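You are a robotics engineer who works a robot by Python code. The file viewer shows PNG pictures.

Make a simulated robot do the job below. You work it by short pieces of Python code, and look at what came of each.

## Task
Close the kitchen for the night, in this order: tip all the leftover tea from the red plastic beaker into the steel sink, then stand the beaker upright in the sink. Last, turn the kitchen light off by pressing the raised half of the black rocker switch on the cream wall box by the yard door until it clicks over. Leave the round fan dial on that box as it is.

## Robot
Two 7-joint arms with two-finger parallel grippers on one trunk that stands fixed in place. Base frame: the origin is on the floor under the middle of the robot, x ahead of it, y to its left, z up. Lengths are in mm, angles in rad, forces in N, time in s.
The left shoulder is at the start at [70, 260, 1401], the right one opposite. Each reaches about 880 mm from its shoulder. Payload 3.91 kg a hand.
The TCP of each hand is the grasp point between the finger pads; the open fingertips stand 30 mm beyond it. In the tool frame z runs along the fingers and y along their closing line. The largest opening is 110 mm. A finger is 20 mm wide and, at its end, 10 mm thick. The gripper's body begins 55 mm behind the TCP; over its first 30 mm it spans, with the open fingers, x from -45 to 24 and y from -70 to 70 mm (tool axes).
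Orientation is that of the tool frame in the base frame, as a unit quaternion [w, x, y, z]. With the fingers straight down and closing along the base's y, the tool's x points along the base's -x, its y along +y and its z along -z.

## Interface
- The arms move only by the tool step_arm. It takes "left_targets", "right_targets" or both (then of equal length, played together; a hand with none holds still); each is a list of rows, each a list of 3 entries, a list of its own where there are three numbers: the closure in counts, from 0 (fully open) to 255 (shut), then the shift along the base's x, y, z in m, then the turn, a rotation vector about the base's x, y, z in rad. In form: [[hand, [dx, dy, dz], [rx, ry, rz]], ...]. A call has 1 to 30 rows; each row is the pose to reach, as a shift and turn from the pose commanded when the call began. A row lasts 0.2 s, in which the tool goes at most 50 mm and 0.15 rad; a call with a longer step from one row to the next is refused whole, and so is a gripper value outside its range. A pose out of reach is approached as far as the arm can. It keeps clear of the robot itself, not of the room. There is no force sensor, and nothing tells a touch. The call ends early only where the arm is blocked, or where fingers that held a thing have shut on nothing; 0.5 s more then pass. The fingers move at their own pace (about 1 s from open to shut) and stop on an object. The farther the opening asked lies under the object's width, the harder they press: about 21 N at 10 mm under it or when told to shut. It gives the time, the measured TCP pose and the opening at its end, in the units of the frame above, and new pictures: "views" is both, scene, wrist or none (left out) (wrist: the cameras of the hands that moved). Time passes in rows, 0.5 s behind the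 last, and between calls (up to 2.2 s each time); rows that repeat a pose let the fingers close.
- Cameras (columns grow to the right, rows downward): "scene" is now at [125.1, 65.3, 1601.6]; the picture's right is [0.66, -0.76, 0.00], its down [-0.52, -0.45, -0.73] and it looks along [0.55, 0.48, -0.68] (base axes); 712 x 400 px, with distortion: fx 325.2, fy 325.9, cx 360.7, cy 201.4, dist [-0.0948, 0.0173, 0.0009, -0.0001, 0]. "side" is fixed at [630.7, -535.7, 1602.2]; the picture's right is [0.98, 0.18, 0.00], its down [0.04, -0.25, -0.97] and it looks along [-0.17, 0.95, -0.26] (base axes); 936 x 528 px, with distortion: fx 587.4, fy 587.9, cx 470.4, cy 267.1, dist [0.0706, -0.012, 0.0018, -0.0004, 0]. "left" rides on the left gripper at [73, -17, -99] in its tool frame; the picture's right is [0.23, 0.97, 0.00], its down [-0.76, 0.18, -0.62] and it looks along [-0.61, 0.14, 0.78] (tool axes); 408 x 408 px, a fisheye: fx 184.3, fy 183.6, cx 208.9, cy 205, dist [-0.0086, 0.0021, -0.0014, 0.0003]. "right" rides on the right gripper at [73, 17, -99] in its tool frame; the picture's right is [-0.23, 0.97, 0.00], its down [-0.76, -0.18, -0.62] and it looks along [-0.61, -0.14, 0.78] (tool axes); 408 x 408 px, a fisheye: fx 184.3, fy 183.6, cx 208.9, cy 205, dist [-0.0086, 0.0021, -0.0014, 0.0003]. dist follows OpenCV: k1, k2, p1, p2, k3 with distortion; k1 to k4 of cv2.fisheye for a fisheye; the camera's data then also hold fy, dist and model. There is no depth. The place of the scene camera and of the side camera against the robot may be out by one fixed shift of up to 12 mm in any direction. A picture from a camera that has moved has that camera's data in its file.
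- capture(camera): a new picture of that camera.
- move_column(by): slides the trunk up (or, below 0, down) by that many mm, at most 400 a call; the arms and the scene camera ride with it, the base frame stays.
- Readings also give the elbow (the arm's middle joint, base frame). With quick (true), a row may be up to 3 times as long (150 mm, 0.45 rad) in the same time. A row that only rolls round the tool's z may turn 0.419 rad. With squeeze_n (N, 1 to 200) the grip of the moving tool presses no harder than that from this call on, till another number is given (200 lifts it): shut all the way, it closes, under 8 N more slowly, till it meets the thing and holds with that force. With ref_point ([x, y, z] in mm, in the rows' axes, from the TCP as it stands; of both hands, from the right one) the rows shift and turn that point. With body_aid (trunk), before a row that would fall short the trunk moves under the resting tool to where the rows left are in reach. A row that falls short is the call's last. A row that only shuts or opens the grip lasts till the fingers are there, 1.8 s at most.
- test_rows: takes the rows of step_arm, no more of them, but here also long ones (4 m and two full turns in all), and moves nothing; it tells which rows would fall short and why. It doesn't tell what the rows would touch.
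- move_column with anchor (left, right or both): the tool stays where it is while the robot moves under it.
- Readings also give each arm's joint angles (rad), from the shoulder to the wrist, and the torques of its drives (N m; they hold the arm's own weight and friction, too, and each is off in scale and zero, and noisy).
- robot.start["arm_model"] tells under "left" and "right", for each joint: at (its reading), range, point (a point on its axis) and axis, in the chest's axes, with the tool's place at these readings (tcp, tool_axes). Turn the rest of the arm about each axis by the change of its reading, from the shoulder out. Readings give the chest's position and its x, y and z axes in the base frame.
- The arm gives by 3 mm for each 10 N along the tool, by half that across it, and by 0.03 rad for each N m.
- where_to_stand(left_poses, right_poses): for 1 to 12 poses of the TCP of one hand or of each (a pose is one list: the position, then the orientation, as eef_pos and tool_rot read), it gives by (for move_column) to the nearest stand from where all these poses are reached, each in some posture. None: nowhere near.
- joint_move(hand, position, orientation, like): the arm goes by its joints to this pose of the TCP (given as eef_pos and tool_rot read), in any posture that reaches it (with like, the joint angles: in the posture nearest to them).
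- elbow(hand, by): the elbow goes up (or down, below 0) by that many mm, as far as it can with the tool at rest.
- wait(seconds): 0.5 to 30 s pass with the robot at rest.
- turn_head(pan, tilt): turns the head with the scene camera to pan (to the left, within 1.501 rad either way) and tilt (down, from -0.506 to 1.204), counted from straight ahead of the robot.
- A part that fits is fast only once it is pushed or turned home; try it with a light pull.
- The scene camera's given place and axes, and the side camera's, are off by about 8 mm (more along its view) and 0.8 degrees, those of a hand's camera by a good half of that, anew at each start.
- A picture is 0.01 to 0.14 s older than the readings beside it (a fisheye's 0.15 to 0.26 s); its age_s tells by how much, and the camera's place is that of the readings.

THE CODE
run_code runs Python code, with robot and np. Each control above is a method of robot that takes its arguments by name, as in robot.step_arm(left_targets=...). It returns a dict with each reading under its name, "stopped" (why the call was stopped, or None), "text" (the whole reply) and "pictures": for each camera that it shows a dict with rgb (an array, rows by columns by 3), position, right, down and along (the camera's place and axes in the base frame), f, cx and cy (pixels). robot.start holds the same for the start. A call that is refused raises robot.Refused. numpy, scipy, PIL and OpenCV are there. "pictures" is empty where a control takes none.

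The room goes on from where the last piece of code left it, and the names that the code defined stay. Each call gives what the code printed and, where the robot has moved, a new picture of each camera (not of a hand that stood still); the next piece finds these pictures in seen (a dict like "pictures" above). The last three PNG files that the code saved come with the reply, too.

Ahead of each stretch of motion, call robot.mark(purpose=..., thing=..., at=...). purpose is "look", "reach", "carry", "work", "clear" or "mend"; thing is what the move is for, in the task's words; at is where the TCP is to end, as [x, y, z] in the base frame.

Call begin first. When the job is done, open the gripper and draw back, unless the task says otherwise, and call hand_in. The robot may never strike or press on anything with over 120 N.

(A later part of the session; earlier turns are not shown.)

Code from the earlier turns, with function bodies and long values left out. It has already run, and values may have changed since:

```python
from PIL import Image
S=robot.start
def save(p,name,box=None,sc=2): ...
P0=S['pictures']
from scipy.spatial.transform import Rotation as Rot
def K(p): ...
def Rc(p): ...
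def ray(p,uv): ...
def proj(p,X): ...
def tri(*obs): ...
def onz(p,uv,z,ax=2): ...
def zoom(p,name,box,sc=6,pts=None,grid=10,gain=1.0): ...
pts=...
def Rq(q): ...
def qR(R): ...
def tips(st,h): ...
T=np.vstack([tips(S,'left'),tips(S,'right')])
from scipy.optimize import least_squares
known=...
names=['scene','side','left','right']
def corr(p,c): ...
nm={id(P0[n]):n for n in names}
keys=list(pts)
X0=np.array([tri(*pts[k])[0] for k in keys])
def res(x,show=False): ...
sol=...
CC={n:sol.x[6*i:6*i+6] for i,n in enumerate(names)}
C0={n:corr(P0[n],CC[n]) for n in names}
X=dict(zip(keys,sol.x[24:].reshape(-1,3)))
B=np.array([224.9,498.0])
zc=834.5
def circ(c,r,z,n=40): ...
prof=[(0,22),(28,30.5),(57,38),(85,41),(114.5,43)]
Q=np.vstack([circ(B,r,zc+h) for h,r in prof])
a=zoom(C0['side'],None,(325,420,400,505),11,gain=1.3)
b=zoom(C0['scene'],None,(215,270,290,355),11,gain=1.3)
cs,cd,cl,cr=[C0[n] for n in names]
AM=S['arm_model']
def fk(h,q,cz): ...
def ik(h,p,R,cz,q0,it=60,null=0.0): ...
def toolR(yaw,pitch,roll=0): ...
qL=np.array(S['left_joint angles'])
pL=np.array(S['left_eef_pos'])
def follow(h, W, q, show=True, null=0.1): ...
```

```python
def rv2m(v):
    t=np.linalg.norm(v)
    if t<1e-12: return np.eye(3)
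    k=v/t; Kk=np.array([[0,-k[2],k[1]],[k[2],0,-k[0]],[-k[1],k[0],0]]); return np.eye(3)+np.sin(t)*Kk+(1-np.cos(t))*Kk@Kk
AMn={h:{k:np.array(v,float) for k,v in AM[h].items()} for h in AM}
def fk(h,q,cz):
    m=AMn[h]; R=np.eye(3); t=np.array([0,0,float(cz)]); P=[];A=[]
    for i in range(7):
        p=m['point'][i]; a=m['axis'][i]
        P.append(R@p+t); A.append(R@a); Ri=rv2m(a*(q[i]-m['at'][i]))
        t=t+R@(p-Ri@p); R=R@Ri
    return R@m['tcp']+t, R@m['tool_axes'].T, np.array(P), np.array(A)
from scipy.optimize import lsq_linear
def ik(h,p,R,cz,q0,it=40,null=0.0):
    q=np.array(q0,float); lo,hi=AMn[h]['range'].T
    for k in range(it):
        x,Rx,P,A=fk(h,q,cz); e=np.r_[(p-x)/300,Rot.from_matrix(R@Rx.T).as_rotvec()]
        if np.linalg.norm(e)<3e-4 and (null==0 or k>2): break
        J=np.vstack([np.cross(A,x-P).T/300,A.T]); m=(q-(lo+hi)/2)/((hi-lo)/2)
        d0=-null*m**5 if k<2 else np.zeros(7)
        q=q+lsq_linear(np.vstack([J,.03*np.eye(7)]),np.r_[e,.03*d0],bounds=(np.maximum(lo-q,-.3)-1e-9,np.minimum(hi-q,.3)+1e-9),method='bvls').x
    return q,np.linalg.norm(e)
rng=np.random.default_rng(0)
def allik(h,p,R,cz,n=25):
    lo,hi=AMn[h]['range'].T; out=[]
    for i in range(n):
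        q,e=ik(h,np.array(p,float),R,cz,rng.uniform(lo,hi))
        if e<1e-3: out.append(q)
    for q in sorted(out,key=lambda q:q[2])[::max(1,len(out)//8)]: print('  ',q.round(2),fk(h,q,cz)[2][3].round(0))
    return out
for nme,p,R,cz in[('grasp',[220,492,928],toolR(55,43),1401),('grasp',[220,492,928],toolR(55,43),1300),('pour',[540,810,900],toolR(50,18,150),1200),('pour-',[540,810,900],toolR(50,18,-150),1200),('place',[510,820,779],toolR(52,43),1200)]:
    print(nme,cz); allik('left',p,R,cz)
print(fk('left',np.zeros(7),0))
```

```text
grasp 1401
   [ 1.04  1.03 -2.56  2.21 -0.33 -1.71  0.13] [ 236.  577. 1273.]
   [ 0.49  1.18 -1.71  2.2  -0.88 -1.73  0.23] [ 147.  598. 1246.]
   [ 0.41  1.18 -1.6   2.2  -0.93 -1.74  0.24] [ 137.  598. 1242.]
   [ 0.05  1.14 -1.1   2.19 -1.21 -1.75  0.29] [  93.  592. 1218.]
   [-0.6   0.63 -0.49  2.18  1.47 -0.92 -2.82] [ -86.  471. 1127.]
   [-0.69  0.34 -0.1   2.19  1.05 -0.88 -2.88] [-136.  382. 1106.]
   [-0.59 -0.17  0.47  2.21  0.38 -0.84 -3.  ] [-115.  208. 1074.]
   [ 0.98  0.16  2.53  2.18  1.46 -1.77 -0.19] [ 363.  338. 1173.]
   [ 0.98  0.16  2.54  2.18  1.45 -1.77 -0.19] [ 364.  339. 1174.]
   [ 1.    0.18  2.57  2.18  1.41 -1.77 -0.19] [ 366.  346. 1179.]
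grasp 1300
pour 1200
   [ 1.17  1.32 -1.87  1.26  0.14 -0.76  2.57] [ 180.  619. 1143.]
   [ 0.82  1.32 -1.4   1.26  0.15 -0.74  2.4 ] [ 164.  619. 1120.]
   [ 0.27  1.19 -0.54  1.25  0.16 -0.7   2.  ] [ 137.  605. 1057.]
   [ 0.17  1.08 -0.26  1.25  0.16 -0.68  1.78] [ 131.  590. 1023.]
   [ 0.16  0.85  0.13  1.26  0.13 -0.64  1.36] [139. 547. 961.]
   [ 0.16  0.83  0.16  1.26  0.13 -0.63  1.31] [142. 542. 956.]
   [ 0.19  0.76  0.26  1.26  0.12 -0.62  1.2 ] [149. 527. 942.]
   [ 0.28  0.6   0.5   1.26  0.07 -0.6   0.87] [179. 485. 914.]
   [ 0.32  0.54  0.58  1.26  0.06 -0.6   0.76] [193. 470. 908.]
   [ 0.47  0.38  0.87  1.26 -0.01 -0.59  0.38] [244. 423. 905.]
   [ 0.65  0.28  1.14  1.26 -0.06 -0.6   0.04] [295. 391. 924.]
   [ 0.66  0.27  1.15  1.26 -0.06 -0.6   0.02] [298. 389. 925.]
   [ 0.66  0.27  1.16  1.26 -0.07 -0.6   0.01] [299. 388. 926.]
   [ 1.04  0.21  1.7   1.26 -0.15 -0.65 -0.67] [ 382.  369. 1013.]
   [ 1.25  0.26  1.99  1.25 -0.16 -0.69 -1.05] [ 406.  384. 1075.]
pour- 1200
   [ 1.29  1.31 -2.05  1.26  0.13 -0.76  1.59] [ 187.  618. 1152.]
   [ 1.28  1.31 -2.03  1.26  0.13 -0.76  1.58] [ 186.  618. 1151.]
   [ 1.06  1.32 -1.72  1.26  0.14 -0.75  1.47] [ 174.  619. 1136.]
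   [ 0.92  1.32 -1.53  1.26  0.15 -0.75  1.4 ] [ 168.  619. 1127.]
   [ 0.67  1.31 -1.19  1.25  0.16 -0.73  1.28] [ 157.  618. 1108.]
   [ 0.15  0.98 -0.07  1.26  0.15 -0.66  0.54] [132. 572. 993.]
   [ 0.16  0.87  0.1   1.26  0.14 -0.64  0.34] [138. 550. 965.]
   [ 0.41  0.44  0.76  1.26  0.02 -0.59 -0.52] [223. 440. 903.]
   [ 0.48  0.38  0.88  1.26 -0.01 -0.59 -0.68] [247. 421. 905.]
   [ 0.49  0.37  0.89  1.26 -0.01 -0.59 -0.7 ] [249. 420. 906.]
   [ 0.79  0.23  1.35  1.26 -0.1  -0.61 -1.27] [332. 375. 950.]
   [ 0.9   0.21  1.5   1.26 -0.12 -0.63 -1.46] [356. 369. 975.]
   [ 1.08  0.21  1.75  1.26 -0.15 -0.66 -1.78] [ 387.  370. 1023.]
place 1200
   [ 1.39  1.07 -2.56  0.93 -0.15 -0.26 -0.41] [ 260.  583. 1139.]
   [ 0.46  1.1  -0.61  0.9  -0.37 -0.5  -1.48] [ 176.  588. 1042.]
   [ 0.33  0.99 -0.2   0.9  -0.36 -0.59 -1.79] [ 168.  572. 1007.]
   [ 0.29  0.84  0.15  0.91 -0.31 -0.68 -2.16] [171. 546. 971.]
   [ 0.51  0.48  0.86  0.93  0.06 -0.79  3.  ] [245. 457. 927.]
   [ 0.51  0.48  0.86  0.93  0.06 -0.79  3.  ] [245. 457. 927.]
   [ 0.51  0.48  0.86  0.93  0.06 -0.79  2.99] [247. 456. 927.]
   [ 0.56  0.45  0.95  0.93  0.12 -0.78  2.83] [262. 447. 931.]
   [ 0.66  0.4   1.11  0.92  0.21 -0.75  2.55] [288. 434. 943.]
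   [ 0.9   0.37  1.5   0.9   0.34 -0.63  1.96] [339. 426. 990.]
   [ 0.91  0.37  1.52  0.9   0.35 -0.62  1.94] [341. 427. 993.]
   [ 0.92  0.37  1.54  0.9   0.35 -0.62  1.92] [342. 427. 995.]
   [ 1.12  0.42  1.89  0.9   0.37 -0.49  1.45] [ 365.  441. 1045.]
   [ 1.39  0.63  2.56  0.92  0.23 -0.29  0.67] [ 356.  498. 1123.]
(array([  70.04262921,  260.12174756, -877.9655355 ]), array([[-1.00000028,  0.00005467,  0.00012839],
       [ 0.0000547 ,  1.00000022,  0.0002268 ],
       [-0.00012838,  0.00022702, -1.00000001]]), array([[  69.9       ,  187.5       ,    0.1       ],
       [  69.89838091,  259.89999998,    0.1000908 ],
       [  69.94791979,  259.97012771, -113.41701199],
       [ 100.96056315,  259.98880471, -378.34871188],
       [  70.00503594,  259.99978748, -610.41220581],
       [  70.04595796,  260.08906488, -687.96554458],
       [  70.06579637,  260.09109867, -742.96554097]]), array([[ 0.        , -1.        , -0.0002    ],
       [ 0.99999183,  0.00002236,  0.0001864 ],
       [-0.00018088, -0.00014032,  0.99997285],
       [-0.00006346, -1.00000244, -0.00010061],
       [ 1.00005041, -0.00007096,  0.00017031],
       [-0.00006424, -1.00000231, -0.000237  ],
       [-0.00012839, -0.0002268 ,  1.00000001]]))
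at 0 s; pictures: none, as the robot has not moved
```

```python
for yw,th in[(55,45),(35,45),(20,45),(0,45)]:
    print(yw,th); cz=1401
    z=toolR(yw,th)[:,2]; g=np.array([*B,zc+87])-10*z; pre=g-50*z+[0,0,30]
    follow('left',[[*pL,180,90,0,cz],[320,470,1330,130,88,0,cz],[280,500,1130,70,75,0,cz],[*pre,yw,th,0,cz],[*g,yw,th,0,cz],[*(g+[15,15,60]),yw,th,0,cz],[500,770,1100,50,th,0,cz],[500,770,1000,50,th,0,1220],[540,810,900,50,18,-150,1220],[520,820,900,50,th,0,1220],[510,820,779,52,th,0,1220]],qL,null=.05)
```

```text
55 45
[ 320.  470. 1330.  130.   88.    0. 1401.] [ 0.01  2.26  0.13  2.28 -1.2   0.58  1.55] err 0.000 elbow [  98.  550. 1644.]
[ 280.  500. 1130.   70.   75.    0. 1401.] [-0.48  2.04 -0.05  2.51 -1.05 -0.38  0.69] err 0.000 elbow [ 177.  597. 1539.]
[ 201.  463.  994.   55.   45.    0. 1401.] [ 0.73  1.26 -2.05  2.47 -0.45 -1.85 -0.09] err 0.115 elbow [ 153.  612. 1287.]
[ 221.  492.  929.   55.   45.    0. 1401.] [ 0.6   1.19 -1.84  2.21 -0.84 -1.68  0.24] err 0.000 elbow [ 158.  600. 1256.]
[ 236.  507.  989.   55.   45.    0. 1401.] [ 0.51  1.38 -1.61  2.37 -0.68 -1.63 -0.07] err 0.000 elbow [ 119.  625. 1311.]
[ 500.  770. 1100.   50.   45.    0. 1401.] [ 1.33  1.42 -1.68  1.4  -0.65 -0.55 -0.87] err 0.003 elbow [ 154.  629. 1377.]
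[ 500.  770. 1000.   50.   45.    0. 1220.] [ 1.41  1.47 -1.47  1.45 -0.93 -0.57 -0.89] err 0.000 elbow [ 140.  633. 1212.]
[ 540.  810.  900.   50.   18. -150. 1220.] [ 0.79  1.28 -1.41  1.2   0.19 -0.73  1.36] err 0.000 elbow [ 170.  614. 1128.]
[ 520.  820.  900.   50.   45.    0. 1220.] [ 1.27  1.32 -1.67  1.09 -0.55 -0.37 -0.99] err 0.000 elbow [ 187.  619. 1180.]
[ 510.  820.  779.   52.   45.    0. 1220.] [ 0.93  1.13 -1.6   0.81 -0.31 -0.29 -0.93] err 0.000 elbow [ 221.  589. 1105.]
35 45
[ 320.  470. 1330.  130.   88.    0. 1401.] [ 0.01  2.26  0.13  2.28 -1.2   0.58  1.55] err 0.000 elbow [  98.  550. 1644.]
[ 280.  500. 1130.   70.   75.    0. 1401.] [-0.48  2.04 -0.05  2.51 -1.05 -0.38  0.69] err 0.000 elbow [ 177.  597. 1539.]
[ 190.  474.  994.   35.   45.    0. 1401.] [ 0.96  1.15 -2.45  2.44 -1.07 -1.95  0.48] err 0.084 elbow [ 199.  597. 1282.]
[ 219.  494.  929.   35.   45.    0. 1401.] [ 0.82  1.02 -2.27  2.16 -1.44 -1.85  0.86] err 0.000 elbow [ 214.  571. 1238.]
[ 234.  509.  989.   35.   45.    0. 1401.] [ 1.04  1.16 -2.35  2.35 -1.47 -1.79  0.78] err 0.000 elbow [ 205.  599. 1296.]
[ 500.  770. 1100.   50.   45.    0. 1401.] [ 1.71  1.39 -2.15  1.41 -0.6  -0.51 -0.78] err 0.241 elbow [ 164.  628. 1397.]
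[ 500.  770. 1000.   50.   45.    0. 1220.] [ 1.65  1.46 -1.75  1.46 -0.91 -0.55 -0.86] err 0.000 elbow [ 141.  633. 1221.]
[ 540.  810.  900.   50.   18. -150. 1220.] [ 0.93  1.29 -1.61  1.2   0.18 -0.73  1.44] err 0.000 elbow [ 177.  615. 1138.]
[ 520.  820.  900.   50.   45.    0. 1220.] [ 1.36  1.31 -1.81  1.1  -0.53 -0.35 -0.94] err 0.000 elbow [ 191.  618. 1187.]
[ 510.  820.  779.   52.   45.    0. 1220.] [ 0.96  1.13 -1.68  0.81 -0.3  -0.27 -0.89] err 0.000 elbow [ 224.  589. 1109.]
20 45
[ 320.  470. 1330.  130.   88.    0. 1401.] [ 0.01  2.26  0.13  2.28 -1.2   0.58  1.55] err 0.000 elbow [  98.  550. 1644.]
[ 280.  500. 1130.   70.   75.    0. 1401.] [-0.48  2.04 -0.05  2.51 -1.05 -0.38  0.69] err 0.000 elbow [ 177.  597. 1539.]
[ 185.  483.  994.   20.   45.    0. 1401.] [ 1.91  2.57 -2.57  2.38 -0.25 -0.59 -2.05] err 0.115 elbow [-213.  480. 1275.]
[ 218.  496.  929.   20.   45.    0. 1401.] [ 2.12  2.57 -2.57  2.18 -0.46 -0.54 -2.03] err 0.198 elbow [-178.  480. 1217.]
[ 233.  511.  989.   20.   45.    0. 1401.] [ 2.1   2.57 -2.57  2.29 -0.36 -0.64 -2.05] err 0.190 elbow [-183.  480. 1224.]
[ 500.  770. 1100.   50.   45.    0. 1401.] [ 2.97  2.15 -2.57  1.58 -0.85 -0.84 -1.59] err 0.217 elbow [  62.  586. 1207.]
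[ 500.  770. 1000.   50.   45.    0. 1220.] [ 2.97  1.93 -2.57  1.6  -1.08 -0.76 -1.27] err 0.216 elbow [  75.  620. 1100.]
[ 540.  810.  900.   50.   18. -150. 1220.] [ 2.97  2.37 -2.57  1.52 -0.17 -0.58  0.34] err 0.320 elbow [ 50. 535. 959.]
[ 520.  820.  900.   50.   45.    0. 1220.] [ 2.97  2.14 -2.57  1.44 -0.73 -0.73 -1.74] err 0.315 elbow [  62.  587. 1028.]
[ 510.  820.  779.   52.   45.    0. 1220.] [ 2.97  2.37 -2.57  1.35 -0.49 -0.68 -2.06] err 0.371 elbow [ 51. 537. 961.]
0 45
[ 320.  470. 1330.  130.   88.    0. 1401.] [ 0.01  2.26  0.13  2.28 -1.2   0.58  1.55] err 0.000 elbow [  98.  550. 1644.]
[ 280.  500. 1130.   70.   75.    0. 1401.] [-0.48  2.04 -0.05  2.51 -1.05 -0.38  0.69] err 0.000 elbow [ 177.  597. 1539.]
[ 182.  498.  994.    0.   45.    0. 1401.] [ 1.85  2.55 -2.57  2.23 -0.26 -0.23 -2.31] err 0.055 elbow [-214.  486. 1291.]
[ 218.  498.  929.    0.   45.    0. 1401.] [ 2.12  2.57 -2.57  2.05 -0.51 -0.24 -2.33] err 0.092 elbow [-179.  480. 1217.]
[ 233.  513.  989.    0.   45.    0. 1401.] [ 2.04  2.51 -2.53  2.18 -0.42 -0.3  -2.23] err 0.084 elbow [-181.  499. 1246.]
[ 500.  770. 1100.   50.   45.    0. 1401.] [ 2.97  2.15 -2.57  1.58 -0.85 -0.84 -1.59] err 0.217 elbow [  62.  586. 1207.]
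[ 500.  770. 1000.   50.   45.    0. 1220.] [ 2.97  1.93 -2.57  1.6  -1.08 -0.76 -1.27] err 0.216 elbow [  75.  620. 1100.]
[ 540.  810.  900.   50.   18. -150. 1220.] [ 2.97  2.37 -2.57  1.52 -0.17 -0.58  0.34] err 0.320 elbow [ 50. 535. 959.]
[ 520.  820.  900.   50.   45.    0. 1220.] [ 2.97  2.14 -2.57  1.44 -0.73 -0.73 -1.74] err 0.315 elbow [  62.  587. 1028.]
[ 510.  820.  779.   52.   45.    0. 1220.] [ 2.97  2.37 -2.57  1.35 -0.49 -0.68 -2.06] err 0.371 elbow [ 51. 537. 961.]
at 0 s; pictures: none, as the robot has not moved
```

```python
from scipy.interpolate import PchipInterpolator, CubicSpline
CMD={h:[np.array(S[h+'_eef_pos'],float),Rq(S[h+'_tool_rot'])] for h in('left','right')}
def path(W,n,ease=.25,fn=None):
    W=np.array(W,float); fn=fn or (lambda w:(w[:3],toolR(*w[3:6])))
    def dist(a,b): return np.hypot(np.linalg.norm(a[0]-b[0])/50,Rot.from_matrix(a[1]@b[1].T).magnitude()/.15)
    ps=[fn(w) for w in W]; s=np.r_[0,np.cumsum([dist(a,b) for a,b in zip(ps[:-1],ps[1:])])]
    f=PchipInterpolator(s,W); ss=np.linspace(0,s[-1],300); ps=[fn(f(x)) for x in ss]
    l=np.r_[0,np.cumsum([dist(a,b) for a,b in zip(ps[:-1],ps[1:])])]
    t=(np.arange(n)+.5)/n; v=np.minimum(1,np.minimum(t,1-t)/ease+.1) if ease else np.ones(n); u=np.cumsum(v)/v.sum()
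    return [fn(f(np.interp(x*l[-1],l,ss))) for x in u]
def rows(h,ps,g):
    p0,R0=CMD[h]; g=[g]*len(ps) if np.isscalar(g) else g
    return [[int(gi),((p-p0)/1000).tolist(),Rot.from_matrix(R@R0.T).as_rotvec().tolist()] for (p,R),gi in zip(ps,g)]
def steps(h,ps):
    a=[tuple(CMD[h])]+list(ps)
    return round(max(np.linalg.norm(x[0]-y[0]) for x,y in zip(a[:-1],a[1:])),1),round(max(Rot.from_matrix(x[1]@y[1].T).magnitude() for x,y in zip(a[:-1],a[1:])),3)
def test(h,ps,g=0):
    print(steps(h,ps),robot.test_rows(**{h+'_targets':rows(h,ps,g)})['text'])
def go(h,ps,g,**kw):
    global ST
    ST=robot.step_arm(**{h+'_targets':rows(h,ps,g)},**kw); print(ST['text'])
    CMD[h]=[np.array(ps[-1][0],float),ps[-1][1]]
    print('err',(np.array(ST[h+'_eef_pos'])-CMD[h][0]).round(1),Rot.from_matrix(Rq(ST[h+'_tool_rot'])@CMD[h][1].T).as_rotvec().round(3),ST['stopped'])
def sim(h,ps,q,cz,null=.05,every=2):
    for i,(p,R) in enumerate(ps):
        q,e=ik(h,p,R,cz,q,null=null)
        if i%every==0 or e>1e-3 or i==len(ps)-1: print(i,p.round(0),q.round(2),'%.3f'%e,fk(h,q,cz)[2][3].round(0))
    return q
YW,TH=60,45
Rg=toolR(YW,TH); g=np.array([*B,zc+87])-10*Rg[:,2]; pre=g+[-4,-7,72]
A1=path([[*pL,180,90,0],[325,470,1350,128,87,0],[290,525,1150,78,73,0],[*pre,YW,53,0]],26,ease=.15)
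test('left',A1); test('left',A1+[(g,Rg)]); sim('left',A1,qL,1401)
```

```text
(np.float64(31.9), 0.108) left hand would fall short: row 23, 24, 25, 26 (row 23: joint 1, 4 at its end (1 is at the shoulder); short by 22.0 mm and 0.052 rad; another posture of the arm reaches the last pose; with body_aid the robot looks for a place from which the rows are in reach)
(np.float64(72.4), 0.14) left hand would fall short: row 23, 24, 25, 26, 27 (row 23: joint 1, 4 at its end (1 is at the shoulder); short by 22.0 mm and 0.052 rad; another posture of the arm reaches the last pose; with body_aid the robot looks for a place from which the rows are in reach)
0 [ 296.  353. 1518.] [ 0.12  2.56  0.57  2.09 -1.4   1.15  2.43] 0.000 [  58.  455. 1727.]
2 [ 304.  374. 1496.] [ 0.11  2.52  0.5   2.12 -1.36  1.08  2.3 ] 0.000 [  63.  469. 1718.]
4 [ 314.  405. 1458.] [ 0.09  2.45  0.41  2.16 -1.32  0.97  2.08] 0.000 [  72.  492. 1701.]
6 [ 321.  433. 1419.] [ 0.06  2.39  0.31  2.19 -1.29  0.85  1.85] 0.000 [  83.  512. 1684.]
8 [ 324.  458. 1377.] [ 0.02  2.33  0.22  2.22 -1.26  0.72  1.62] 0.000 [  94.  530. 1667.]
10 [ 325.  477. 1334.] [-0.02  2.27  0.14  2.25 -1.23  0.58  1.41] 0.000 [ 105.  546. 1648.]
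12 [ 321.  494. 1291.] [-0.07  2.22  0.07  2.29 -1.2   0.43  1.21] 0.000 [ 116.  559. 1630.]
14 [ 313.  509. 1248.] [-0.13  2.17  0.    2.34 -1.18  0.25  1.02] 0.000 [ 128.  572. 1610.]
16 [ 303.  520. 1201.] [-0.22  2.12 -0.05  2.39 -1.15  0.02  0.87] 0.000 [ 142.  584. 1585.]
18 [ 290.  525. 1149.] [-0.4   2.05 -0.07  2.45 -1.12 -0.29  0.76] 0.000 [ 165.  596. 1550.]
20 [ 268.  518. 1093.] [-0.79  2.12 -0.04  2.51 -0.97 -0.7   0.78] 0.000 [ 232.  583. 1517.]
22 [ 240.  501. 1039.] [-1.15  2.21 -0.12  2.51 -0.64 -1.15  0.65] 0.066 [ 286.  566. 1464.]
24 [ 221.  488. 1007.] [-0.72  1.34 -0.36  2.48  0.05 -1.54 -0.91] 0.000 [  27.  626. 1308.]
25 [ 217.  485. 1001.] [-0.69  1.31 -0.35  2.47 -0.16 -1.56 -0.75] 0.000 [  23.  623. 1299.]
at 0 s; pictures: scene, side
```

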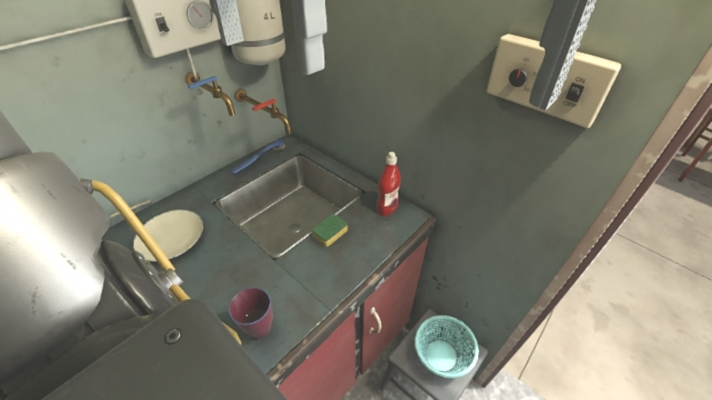

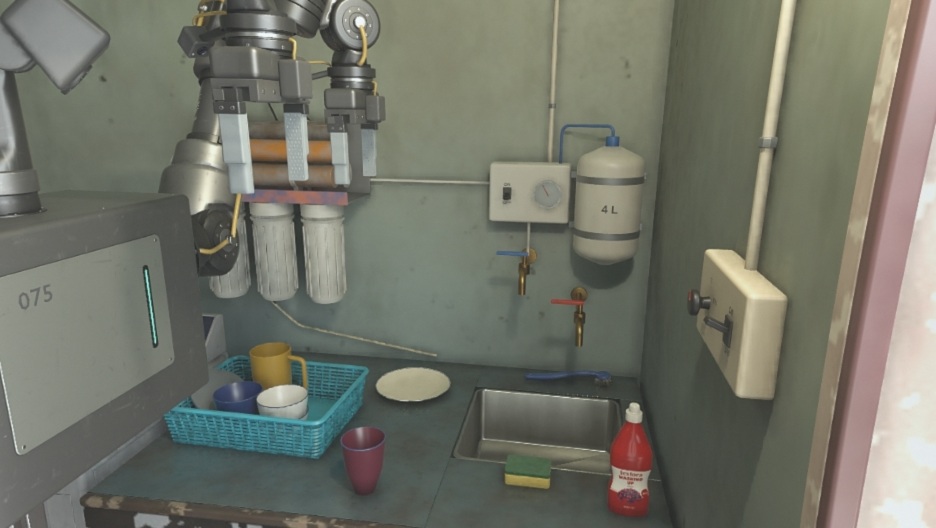

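```python
c={}
for i,(m1,m2) in enumerate([([280,500,1350,128,85,0],[235,570,1150,80,68,0]),([260,520,1350,128,85,0],[210,590,1150,85,70,0]),([290,520,1350,128,82,0],[260,590,1150,80,66,0])]):
    c[i]=path([[*pL,180,90,0],m1,m2,[*pre,YW,53,0]],26,ease=.15)
    test('left',c[i]+[(g,Rg)]); sim('left',c[i]+[(g,Rg)],qL,1401,every=3)
```

```text
(np.float64(72.4), 0.14) left hand would fall short: row 23, 24, 25, 26, 27 (row 23: joint 1, 4 at its end (1 is at the shoulder); short by 17.0 mm and 0.035 rad; another posture of the arm reaches the last pose; with body_aid the robot looks for a place from which the rows are in reach)
0 [ 294.  354. 1518.] [ 0.12  2.56  0.57  2.09 -1.4   1.16  2.43] 0.000 [  57.  455. 1727.]
3 [ 293.  398. 1479.] [ 0.15  2.47  0.42  2.16 -1.37  1.04  2.16] 0.000 [  51.  485. 1707.]
6 [ 288.  452. 1422.] [ 0.18  2.37  0.23  2.23 -1.36  0.87  1.78] 0.000 [  51.  518. 1679.]
9 [ 281.  495. 1360.] [ 0.18  2.29  0.04  2.28 -1.33  0.67  1.43] 0.000 [  56.  545. 1652.]
12 [ 270.  528. 1295.] [ 0.16  2.21 -0.14  2.34 -1.29  0.41  1.12] 0.000 [  64.  567. 1624.]
15 [ 252.  557. 1229.] [ 0.14  2.12 -0.33  2.42 -1.25  0.07  0.86] 0.000 [  73.  588. 1591.]
18 [ 235.  570. 1153.] [ 0.05  1.97 -0.51  2.49 -1.21 -0.39  0.67] 0.000 [  91.  614. 1536.]
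21 [ 224.  537. 1068.] [-1.01  2.29 -0.42  2.51 -0.31 -1.07  0.49] 0.000 [ 289.  552. 1505.]
22 [ 221.  517. 1040.] [-1.15  2.17 -0.42  2.51  0.12 -1.28 -0.  ] 0.035 [ 267.  580. 1458.]
24 [ 218.  490. 1007.] [-0.76  1.34 -0.32  2.48 -0.   -1.54 -0.87] 0.000 [  25.  626. 1311.]
26 [221. 492. 929.] [ 0.05  1.18 -1.12  2.21 -0.9  -1.69  0.07] 0.000 [  93.  600. 1234.]
(np.float64(72.4), 0.14) left hand would fall short: row 23, 24, 25, 26, 27 (row 23: joint 1, 4 at its end (1 is at the shoulder); short by 15.0 mm and 0.035 rad; another posture of the arm reaches the last pose; with body_aid the robot looks for a place from which the rows are in reach)
0 [ 294.  355. 1518.] [ 0.12  2.56  0.56  2.09 -1.4   1.16  2.42] 0.000 [  56.  455. 1727.]
3 [ 287.  405. 1482.] [ 0.18  2.48  0.4   2.15 -1.39  1.05  2.12] 0.000 [  45.  484. 1706.]
6 [ 276.  465. 1426.] [ 0.23  2.38  0.17  2.22 -1.39  0.88  1.71] 0.000 [  37.  518. 1678.]
9 [ 263.  513. 1363.] [ 0.27  2.29 -0.06  2.27 -1.36  0.66  1.35] 0.000 [  33.  546. 1648.]
12 [ 243.  550. 1293.] [ 0.31  2.21 -0.31  2.34 -1.31  0.39  1.03] 0.000 [  31.  570. 1617.]
15 [ 220.  579. 1217.] [ 0.34  2.11 -0.59  2.41 -1.24  0.03  0.76] 0.000 [  33.  593. 1580.]
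18 [ 210.  589. 1136.] [ 0.29  1.96 -0.82  2.45 -1.16 -0.44  0.55] 0.000 [  55.  619. 1524.]
21 [ 212.  545. 1058.] [-0.92  1.95 -0.12  2.51 -1.   -1.05  0.73] 0.000 [ 196.  613. 1458.]
22 [ 213.  522. 1034.] [-1.15  2.11 -0.42  2.5   0.13 -1.28 -0.05] 0.030 [ 250.  591. 1450.]
24 [ 217.  491. 1006.] [-0.81  1.31 -0.26  2.47 -0.03 -1.53 -0.88] 0.000 [  15.  624. 1307.]
26 [221. 492. 929.] [ 0.02  1.18 -1.08  2.21 -0.92 -1.69  0.07] 0.000 [  89.  599. 1231.]
(np.float64(72.4), 0.14) left hand would fall short: row 23, 24, 25, 26, 27 (row 23: joint 1, 4 at its end (1 is at the shoulder); short by 19.0 mm and 0.035 rad; another posture of the arm reaches the last pose; with body_aid the robot looks for a place from which the rows are in reach)
0 [ 294.  355. 1518.] [ 0.12  2.56  0.56  2.09 -1.4   1.16  2.42] 0.000 [  57.  455. 1727.]
3 [ 294.  405. 1480.] [ 0.15  2.49  0.39  2.14 -1.39  1.04  2.11] 0.000 [  53.  481. 1709.]
6 [ 293.  465. 1424.] [ 0.15  2.41  0.18  2.17 -1.37  0.87  1.71] 0.000 [  58.  510. 1687.]
9 [ 290.  513. 1362.] [ 0.11  2.33  0.    2.21 -1.32  0.65  1.36] 0.000 [  71.  533. 1665.]
12 [ 285.  548. 1296.] [ 0.06  2.25 -0.14  2.26 -1.26  0.38  1.07] 0.000 [  86.  556. 1638.]
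15 [ 275.  577. 1228.] [ 0.    2.15 -0.29  2.33 -1.2   0.04  0.82] 0.000 [  99.  581. 1602.]
18 [ 260.  590. 1149.] [-0.09  2.   -0.43  2.39 -1.14 -0.41  0.61] 0.000 [ 111.  610. 1542.]
21 [ 238.  547. 1065.] [-1.    1.93  0.08  2.5  -1.2  -0.99  0.82] 0.000 [ 200.  613. 1449.]
22 [ 230.  523. 1038.] [-1.15  2.2  -0.26  2.49 -0.37 -1.24  0.44] 0.046 [ 278.  571. 1461.]
24 [ 219.  491. 1007.] [-0.71  1.37 -0.39  2.47  0.02 -1.54 -0.85] 0.000 [  35.  628. 1316.]
26 [221. 492. 929.] [ 0.1   1.19 -1.18  2.21 -0.86 -1.68  0.06] 0.000 [  98.  601. 1237.]
at 0 s; pictures: scene, side
```

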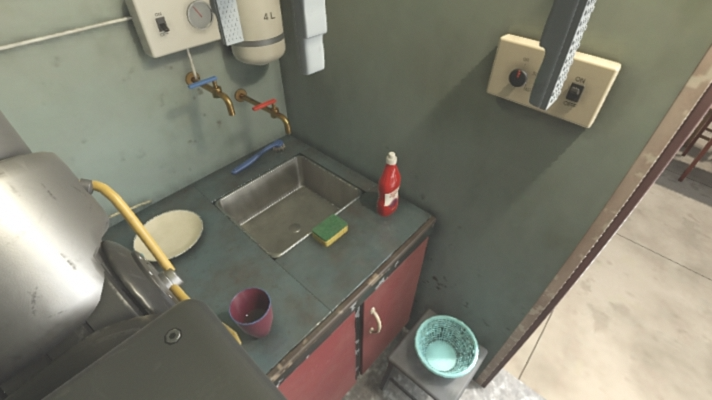

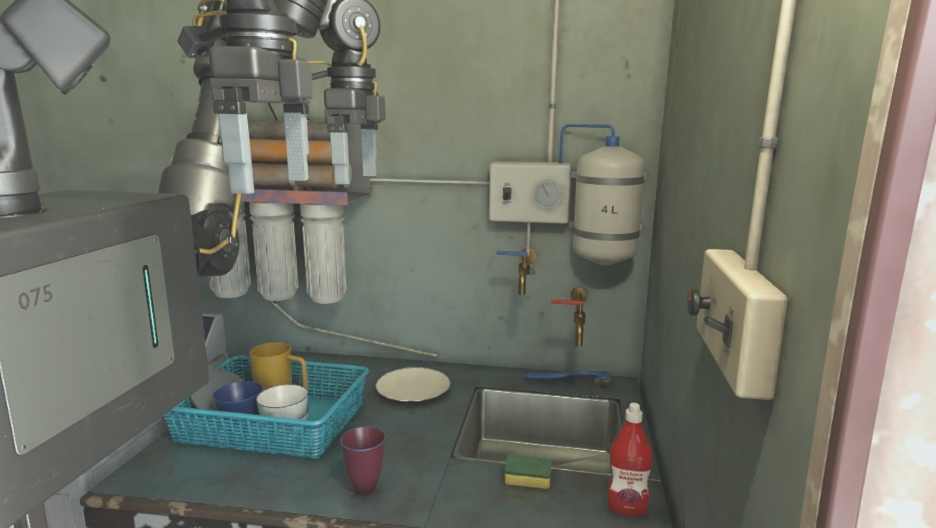

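```python
pre=g+[-4,-7,80]; Rpre=toolR(YW,52)
for q0 in ([0.7,1.26,-2.0,2.47,-0.45,-1.85,-0.09],[0.3,1.3,-1.5,2.47,-0.45,-1.7,-0.09]):
    qp,e=ik('left',pre,Rpre,1401,q0); print(qp.round(3),e)
    for s in np.linspace(0,1,11):
        x,R,P,A=fk('left',qL+(qp-qL)*s,1401); print('  ',x.round(0),R[:,2].round(2),P[3].round(0),P[5].round(0))
    ps=[fk('left',qL+(qp-qL)*s,1401)[:2] for s in np.linspace(0,1,27)[1:]]
    test('left',ps+[(g,Rg)])
print(robot.where_to_stand(left_poses=[[*pre,*qR(Rpre)],[*g,*qR(Rg)]])['text'])
```

```text
[ 0.75   1.451 -1.982  2.489 -0.045 -1.591 -0.53 ] 0.0002404061076806643
   [ 294.  349. 1521.] [ 0.  0. -1.] [  59.  453. 1728.] [ 294.  349. 1711.]
   [ 326.  424. 1476.] [ 0.13  0.02 -0.99] [  47.  494. 1699.] [ 301.  420. 1665.]
   [ 349.  486. 1420.] [ 0.25  0.04 -0.97] [  37.  531. 1665.] [ 300.  479. 1604.]
   [ 363.  530. 1355.] [ 0.36  0.05 -0.93] [  31.  563. 1626.] [ 295.  520. 1532.]
   [ 370.  555. 1286.] [ 0.45  0.07 -0.89] [  30.  590. 1584.] [ 285.  540. 1455.]
   [ 369.  562. 1218.] [ 0.51  0.11 -0.85] [  32.  611. 1540.] [ 272.  541. 1380.]
   [ 359.  555. 1155.] [ 0.55  0.16 -0.82] [  40.  627. 1495.] [ 255.  525. 1310.]
   [ 339.  539. 1099.] [ 0.55  0.23 -0.8 ] [  52.  636. 1451.] [ 235.  495. 1252.]
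   [ 308.  518. 1054.] [ 0.5   0.32 -0.8 ] [  68.  640. 1409.] [ 212.  458. 1207.]
   [ 267.  498. 1023.] [ 0.42  0.42 -0.8 ] [  88.  638. 1372.] [ 187.  419. 1176.]
   [ 217.  485. 1009.] [ 0.31  0.53 -0.79] [ 111.  632. 1339.] [ 159.  384. 1158.]
(np.float64(80.4), 0.137) every row is in reach
[ 0.467  1.46  -1.675  2.489 -0.062 -1.591 -0.556] 9.708639776228829e-05
   [ 294.  349. 1521.] [ 0.  0. -1.] [  59.  453. 1728.] [ 294.  349. 1711.]
   [ 331.  418. 1475.] [ 0.13  0.02 -0.99] [  55.  493. 1701.] [ 307.  414. 1663.]
   [ 358.  474. 1419.] [ 0.24  0.04 -0.97] [  52.  529. 1669.] [ 312.  467. 1603.]
   [ 376.  515. 1356.] [ 0.35  0.05 -0.94] [  50.  561. 1632.] [ 310.  505. 1534.]
   [ 385.  540. 1290.] [ 0.44  0.07 -0.89] [  51.  588. 1592.] [ 301.  526. 1460.]
   [ 385.  550. 1225.] [ 0.51  0.11 -0.85] [  53.  609. 1549.] [ 287.  530. 1386.]
   [ 374.  548. 1163.] [ 0.55  0.16 -0.82] [  58.  625. 1505.] [ 269.  517. 1318.]
   [ 352.  537. 1109.] [ 0.56  0.23 -0.8 ] [  66.  635. 1460.] [ 245.  492. 1260.]
   [ 317.  520. 1063.] [ 0.52  0.33 -0.79] [  75.  639. 1417.] [ 219.  459. 1213.]
   [ 272.  502. 1028.] [ 0.43  0.43 -0.79] [  86.  638. 1375.] [ 190.  421. 1179.]
   [ 217.  485. 1009.] [ 0.31  0.53 -0.79] [ 100.  633. 1335.] [ 159.  384. 1158.]
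(np.float64(80.4), 0.129) every row is in reach
by: 0.0
at 0 s; pictures: scene, side
```

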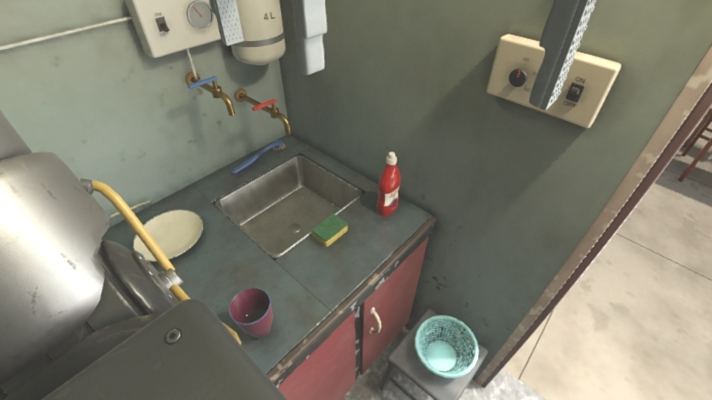

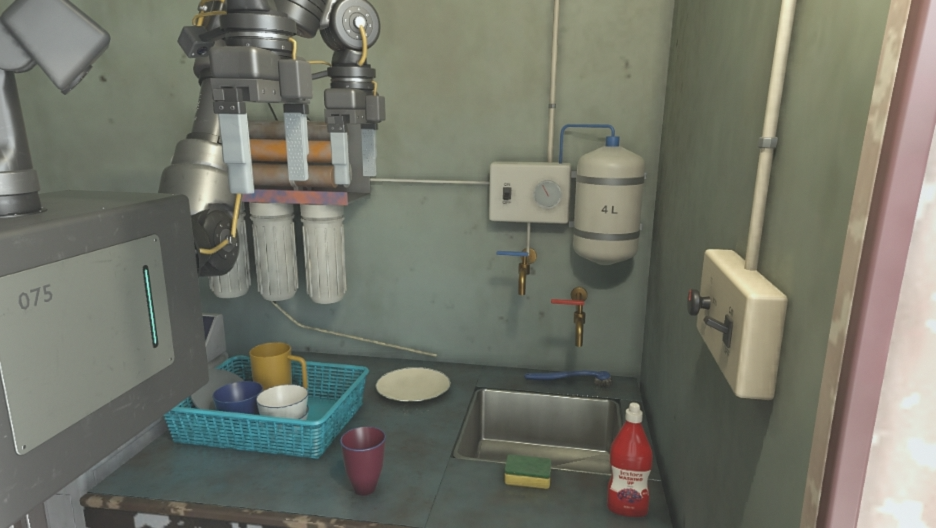

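```python
qp,e=ik('left',pre,Rpre,1401,[0.7,1.26,-2.0,2.47,-0.45,-1.85,-0.09])
def orth(R):
    u,s,vt=np.linalg.svd(R); return u@vt
def jp(s):
    x,R=fk('left',qL+(qp-qL)*s,1401)[:2]; return x,orth(R)
n=25; t=(np.arange(n)+.5)/n; v=np.minimum(1,np.minimum(t,1-t)/.15+.1); u=np.cumsum(v)/v.sum()
A1=[jp(s) for s in u[:-1]]+[(pre,Rpre)]
r=robot.test_rows(left_targets=rows('left',A1+[(g,Rg),(g+[10,10,55],Rg),(np.array([360,640,1030.]),toolR(55,TH)),(np.array([520,790,1060.]),toolR(50,TH))],0))
print(steps('left',A1),r['text'])
if 'every row is in reach' in r['text'] and steps('left',A1)[1]<.15:
    robot.mark(purpose='reach',thing='red plastic beaker',at=g.round(1).tolist())
    go('left',A1,0)
```

```text
(np.float64(41.1), 0.143) left hand would fall short: row 22, 28 (row 22: the arm can't take that pose from this posture; short by 25.0 mm and 0.157 rad; another posture of the arm reaches the last pose; with body_aid the robot looks for a place from which the rows are in reach)
at 0 s; pictures: scene, side
```

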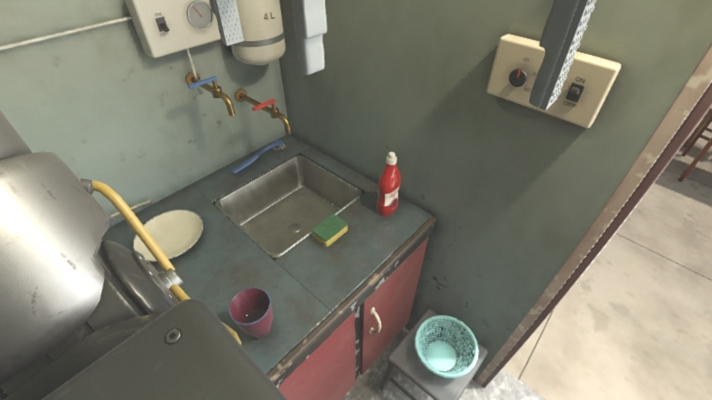

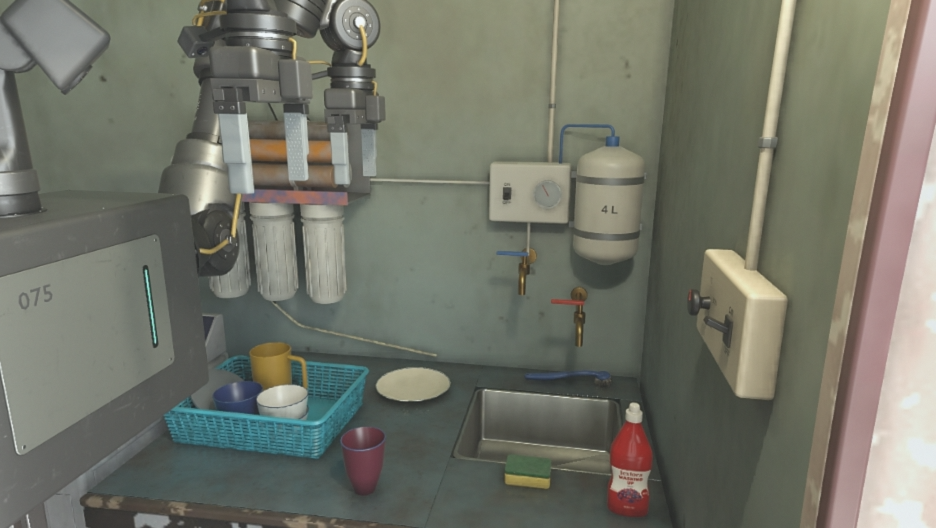

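```python
pre=g+[-2,-3,78]
qp,e=ik('left',pre,Rpre,1401,[0.8,1.4,-2.08,2.47,-0.05,-1.6,-0.5]); print(qp.round(3),e)
robot.mark(purpose='reach',thing='red plastic beaker',at=g.round(1).tolist())
ST=robot.joint_move(hand='left',position=pre.tolist(),orientation=qR(Rpre),like=qp.tolist()); print(ST['text'])
CMD['left']=[pre.copy(),Rpre]
```

```text
[ 0.827  1.453 -2.063  2.476 -0.031 -1.572 -0.535] 0.00011527786668126758
time_s: 4.5
left_eef_pos: [219.8, 488.4, 1006.9]
left_tool_rot: [-0.163, 0.819, 0.472, 0.283]
left_gripper_width: 110.0
left_joint angles: [0.728, 1.459, -1.953, 2.477, -0.042, -1.573, -0.545]
left_joint torques: [4.8, 7.4, 2.94, 5.18, 0.35, -0.33, -0.02]
left_elbow: [110.2, 632.8, 1340.8]
right_eef_pos: [311.0, 58.0, 1545.5]
right_tool_rot: [0.0, 0.0, 1.0, -0.001]
right_gripper_width: 110.0
right_joint angles: [2.876, -0.112, -1.843, 1.536, -1.012, 1.304, -2.847]
right_joint torques: [8.33, 9.13, 1.72, -7.09, -0.1, 0.04, 0.07]
right_elbow: [176.6, -187.5, 1761.3]
trunk travel left (down, up): [-911.0, 29.0]
chest position: [-0.5, 0.8, 1401.1]
chest axes: [[1.0, 0.0, 0.0001], [0.0, 1.0, -0.0003], [-0.0001, 0.0003, 1.0]]
head pan, tilt: [0.714, 0.752]
at 5 s; pictures: scene, left, side
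```

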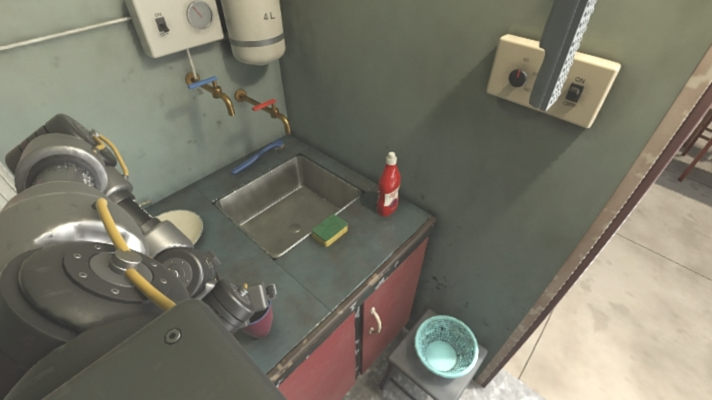

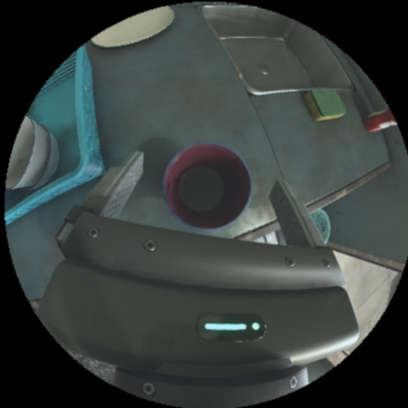

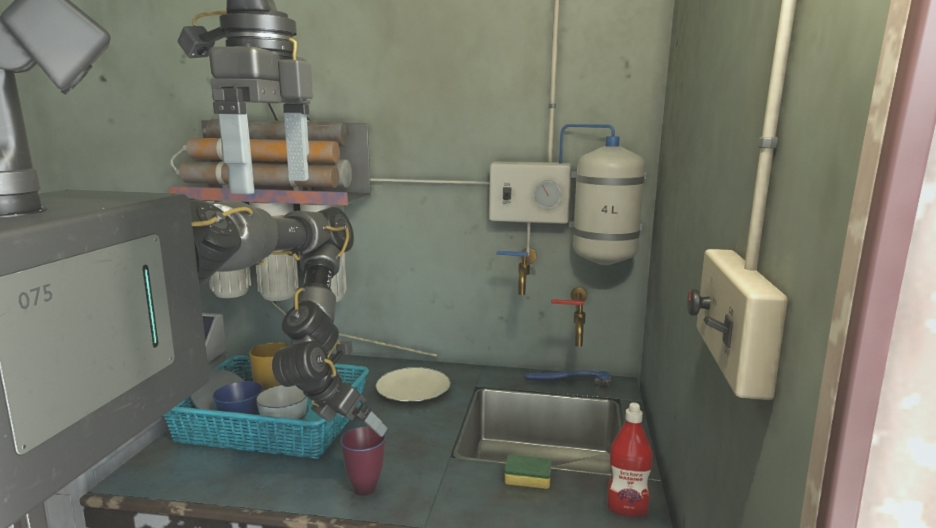

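```python
def cal(seen): return {n:corr(seen[n],CC[n]) for n in seen}
P1=dict(seen); S1=ST; C1=cal(seen)
Q=np.vstack([circ(B,43.5,949),tips(ST,'left'),[X[k] for k in('sinkFL','sinkFR','sinkBL','sinkBR','drain','spongeFL')]])
zoom(C1['left'],'a.png',(110,120,310,250),8,pts=Q,gain=1.4)
zoom(C1['left'],'b.png',(185,0,408,140),7,pts=Q,gain=1.4)
zoom(C1['side'],'c.png',(270,330,410,505),7,pts=Q,gain=1.3)
```

```text
at 5 s; pictures: a.png, b.png, c.png
```

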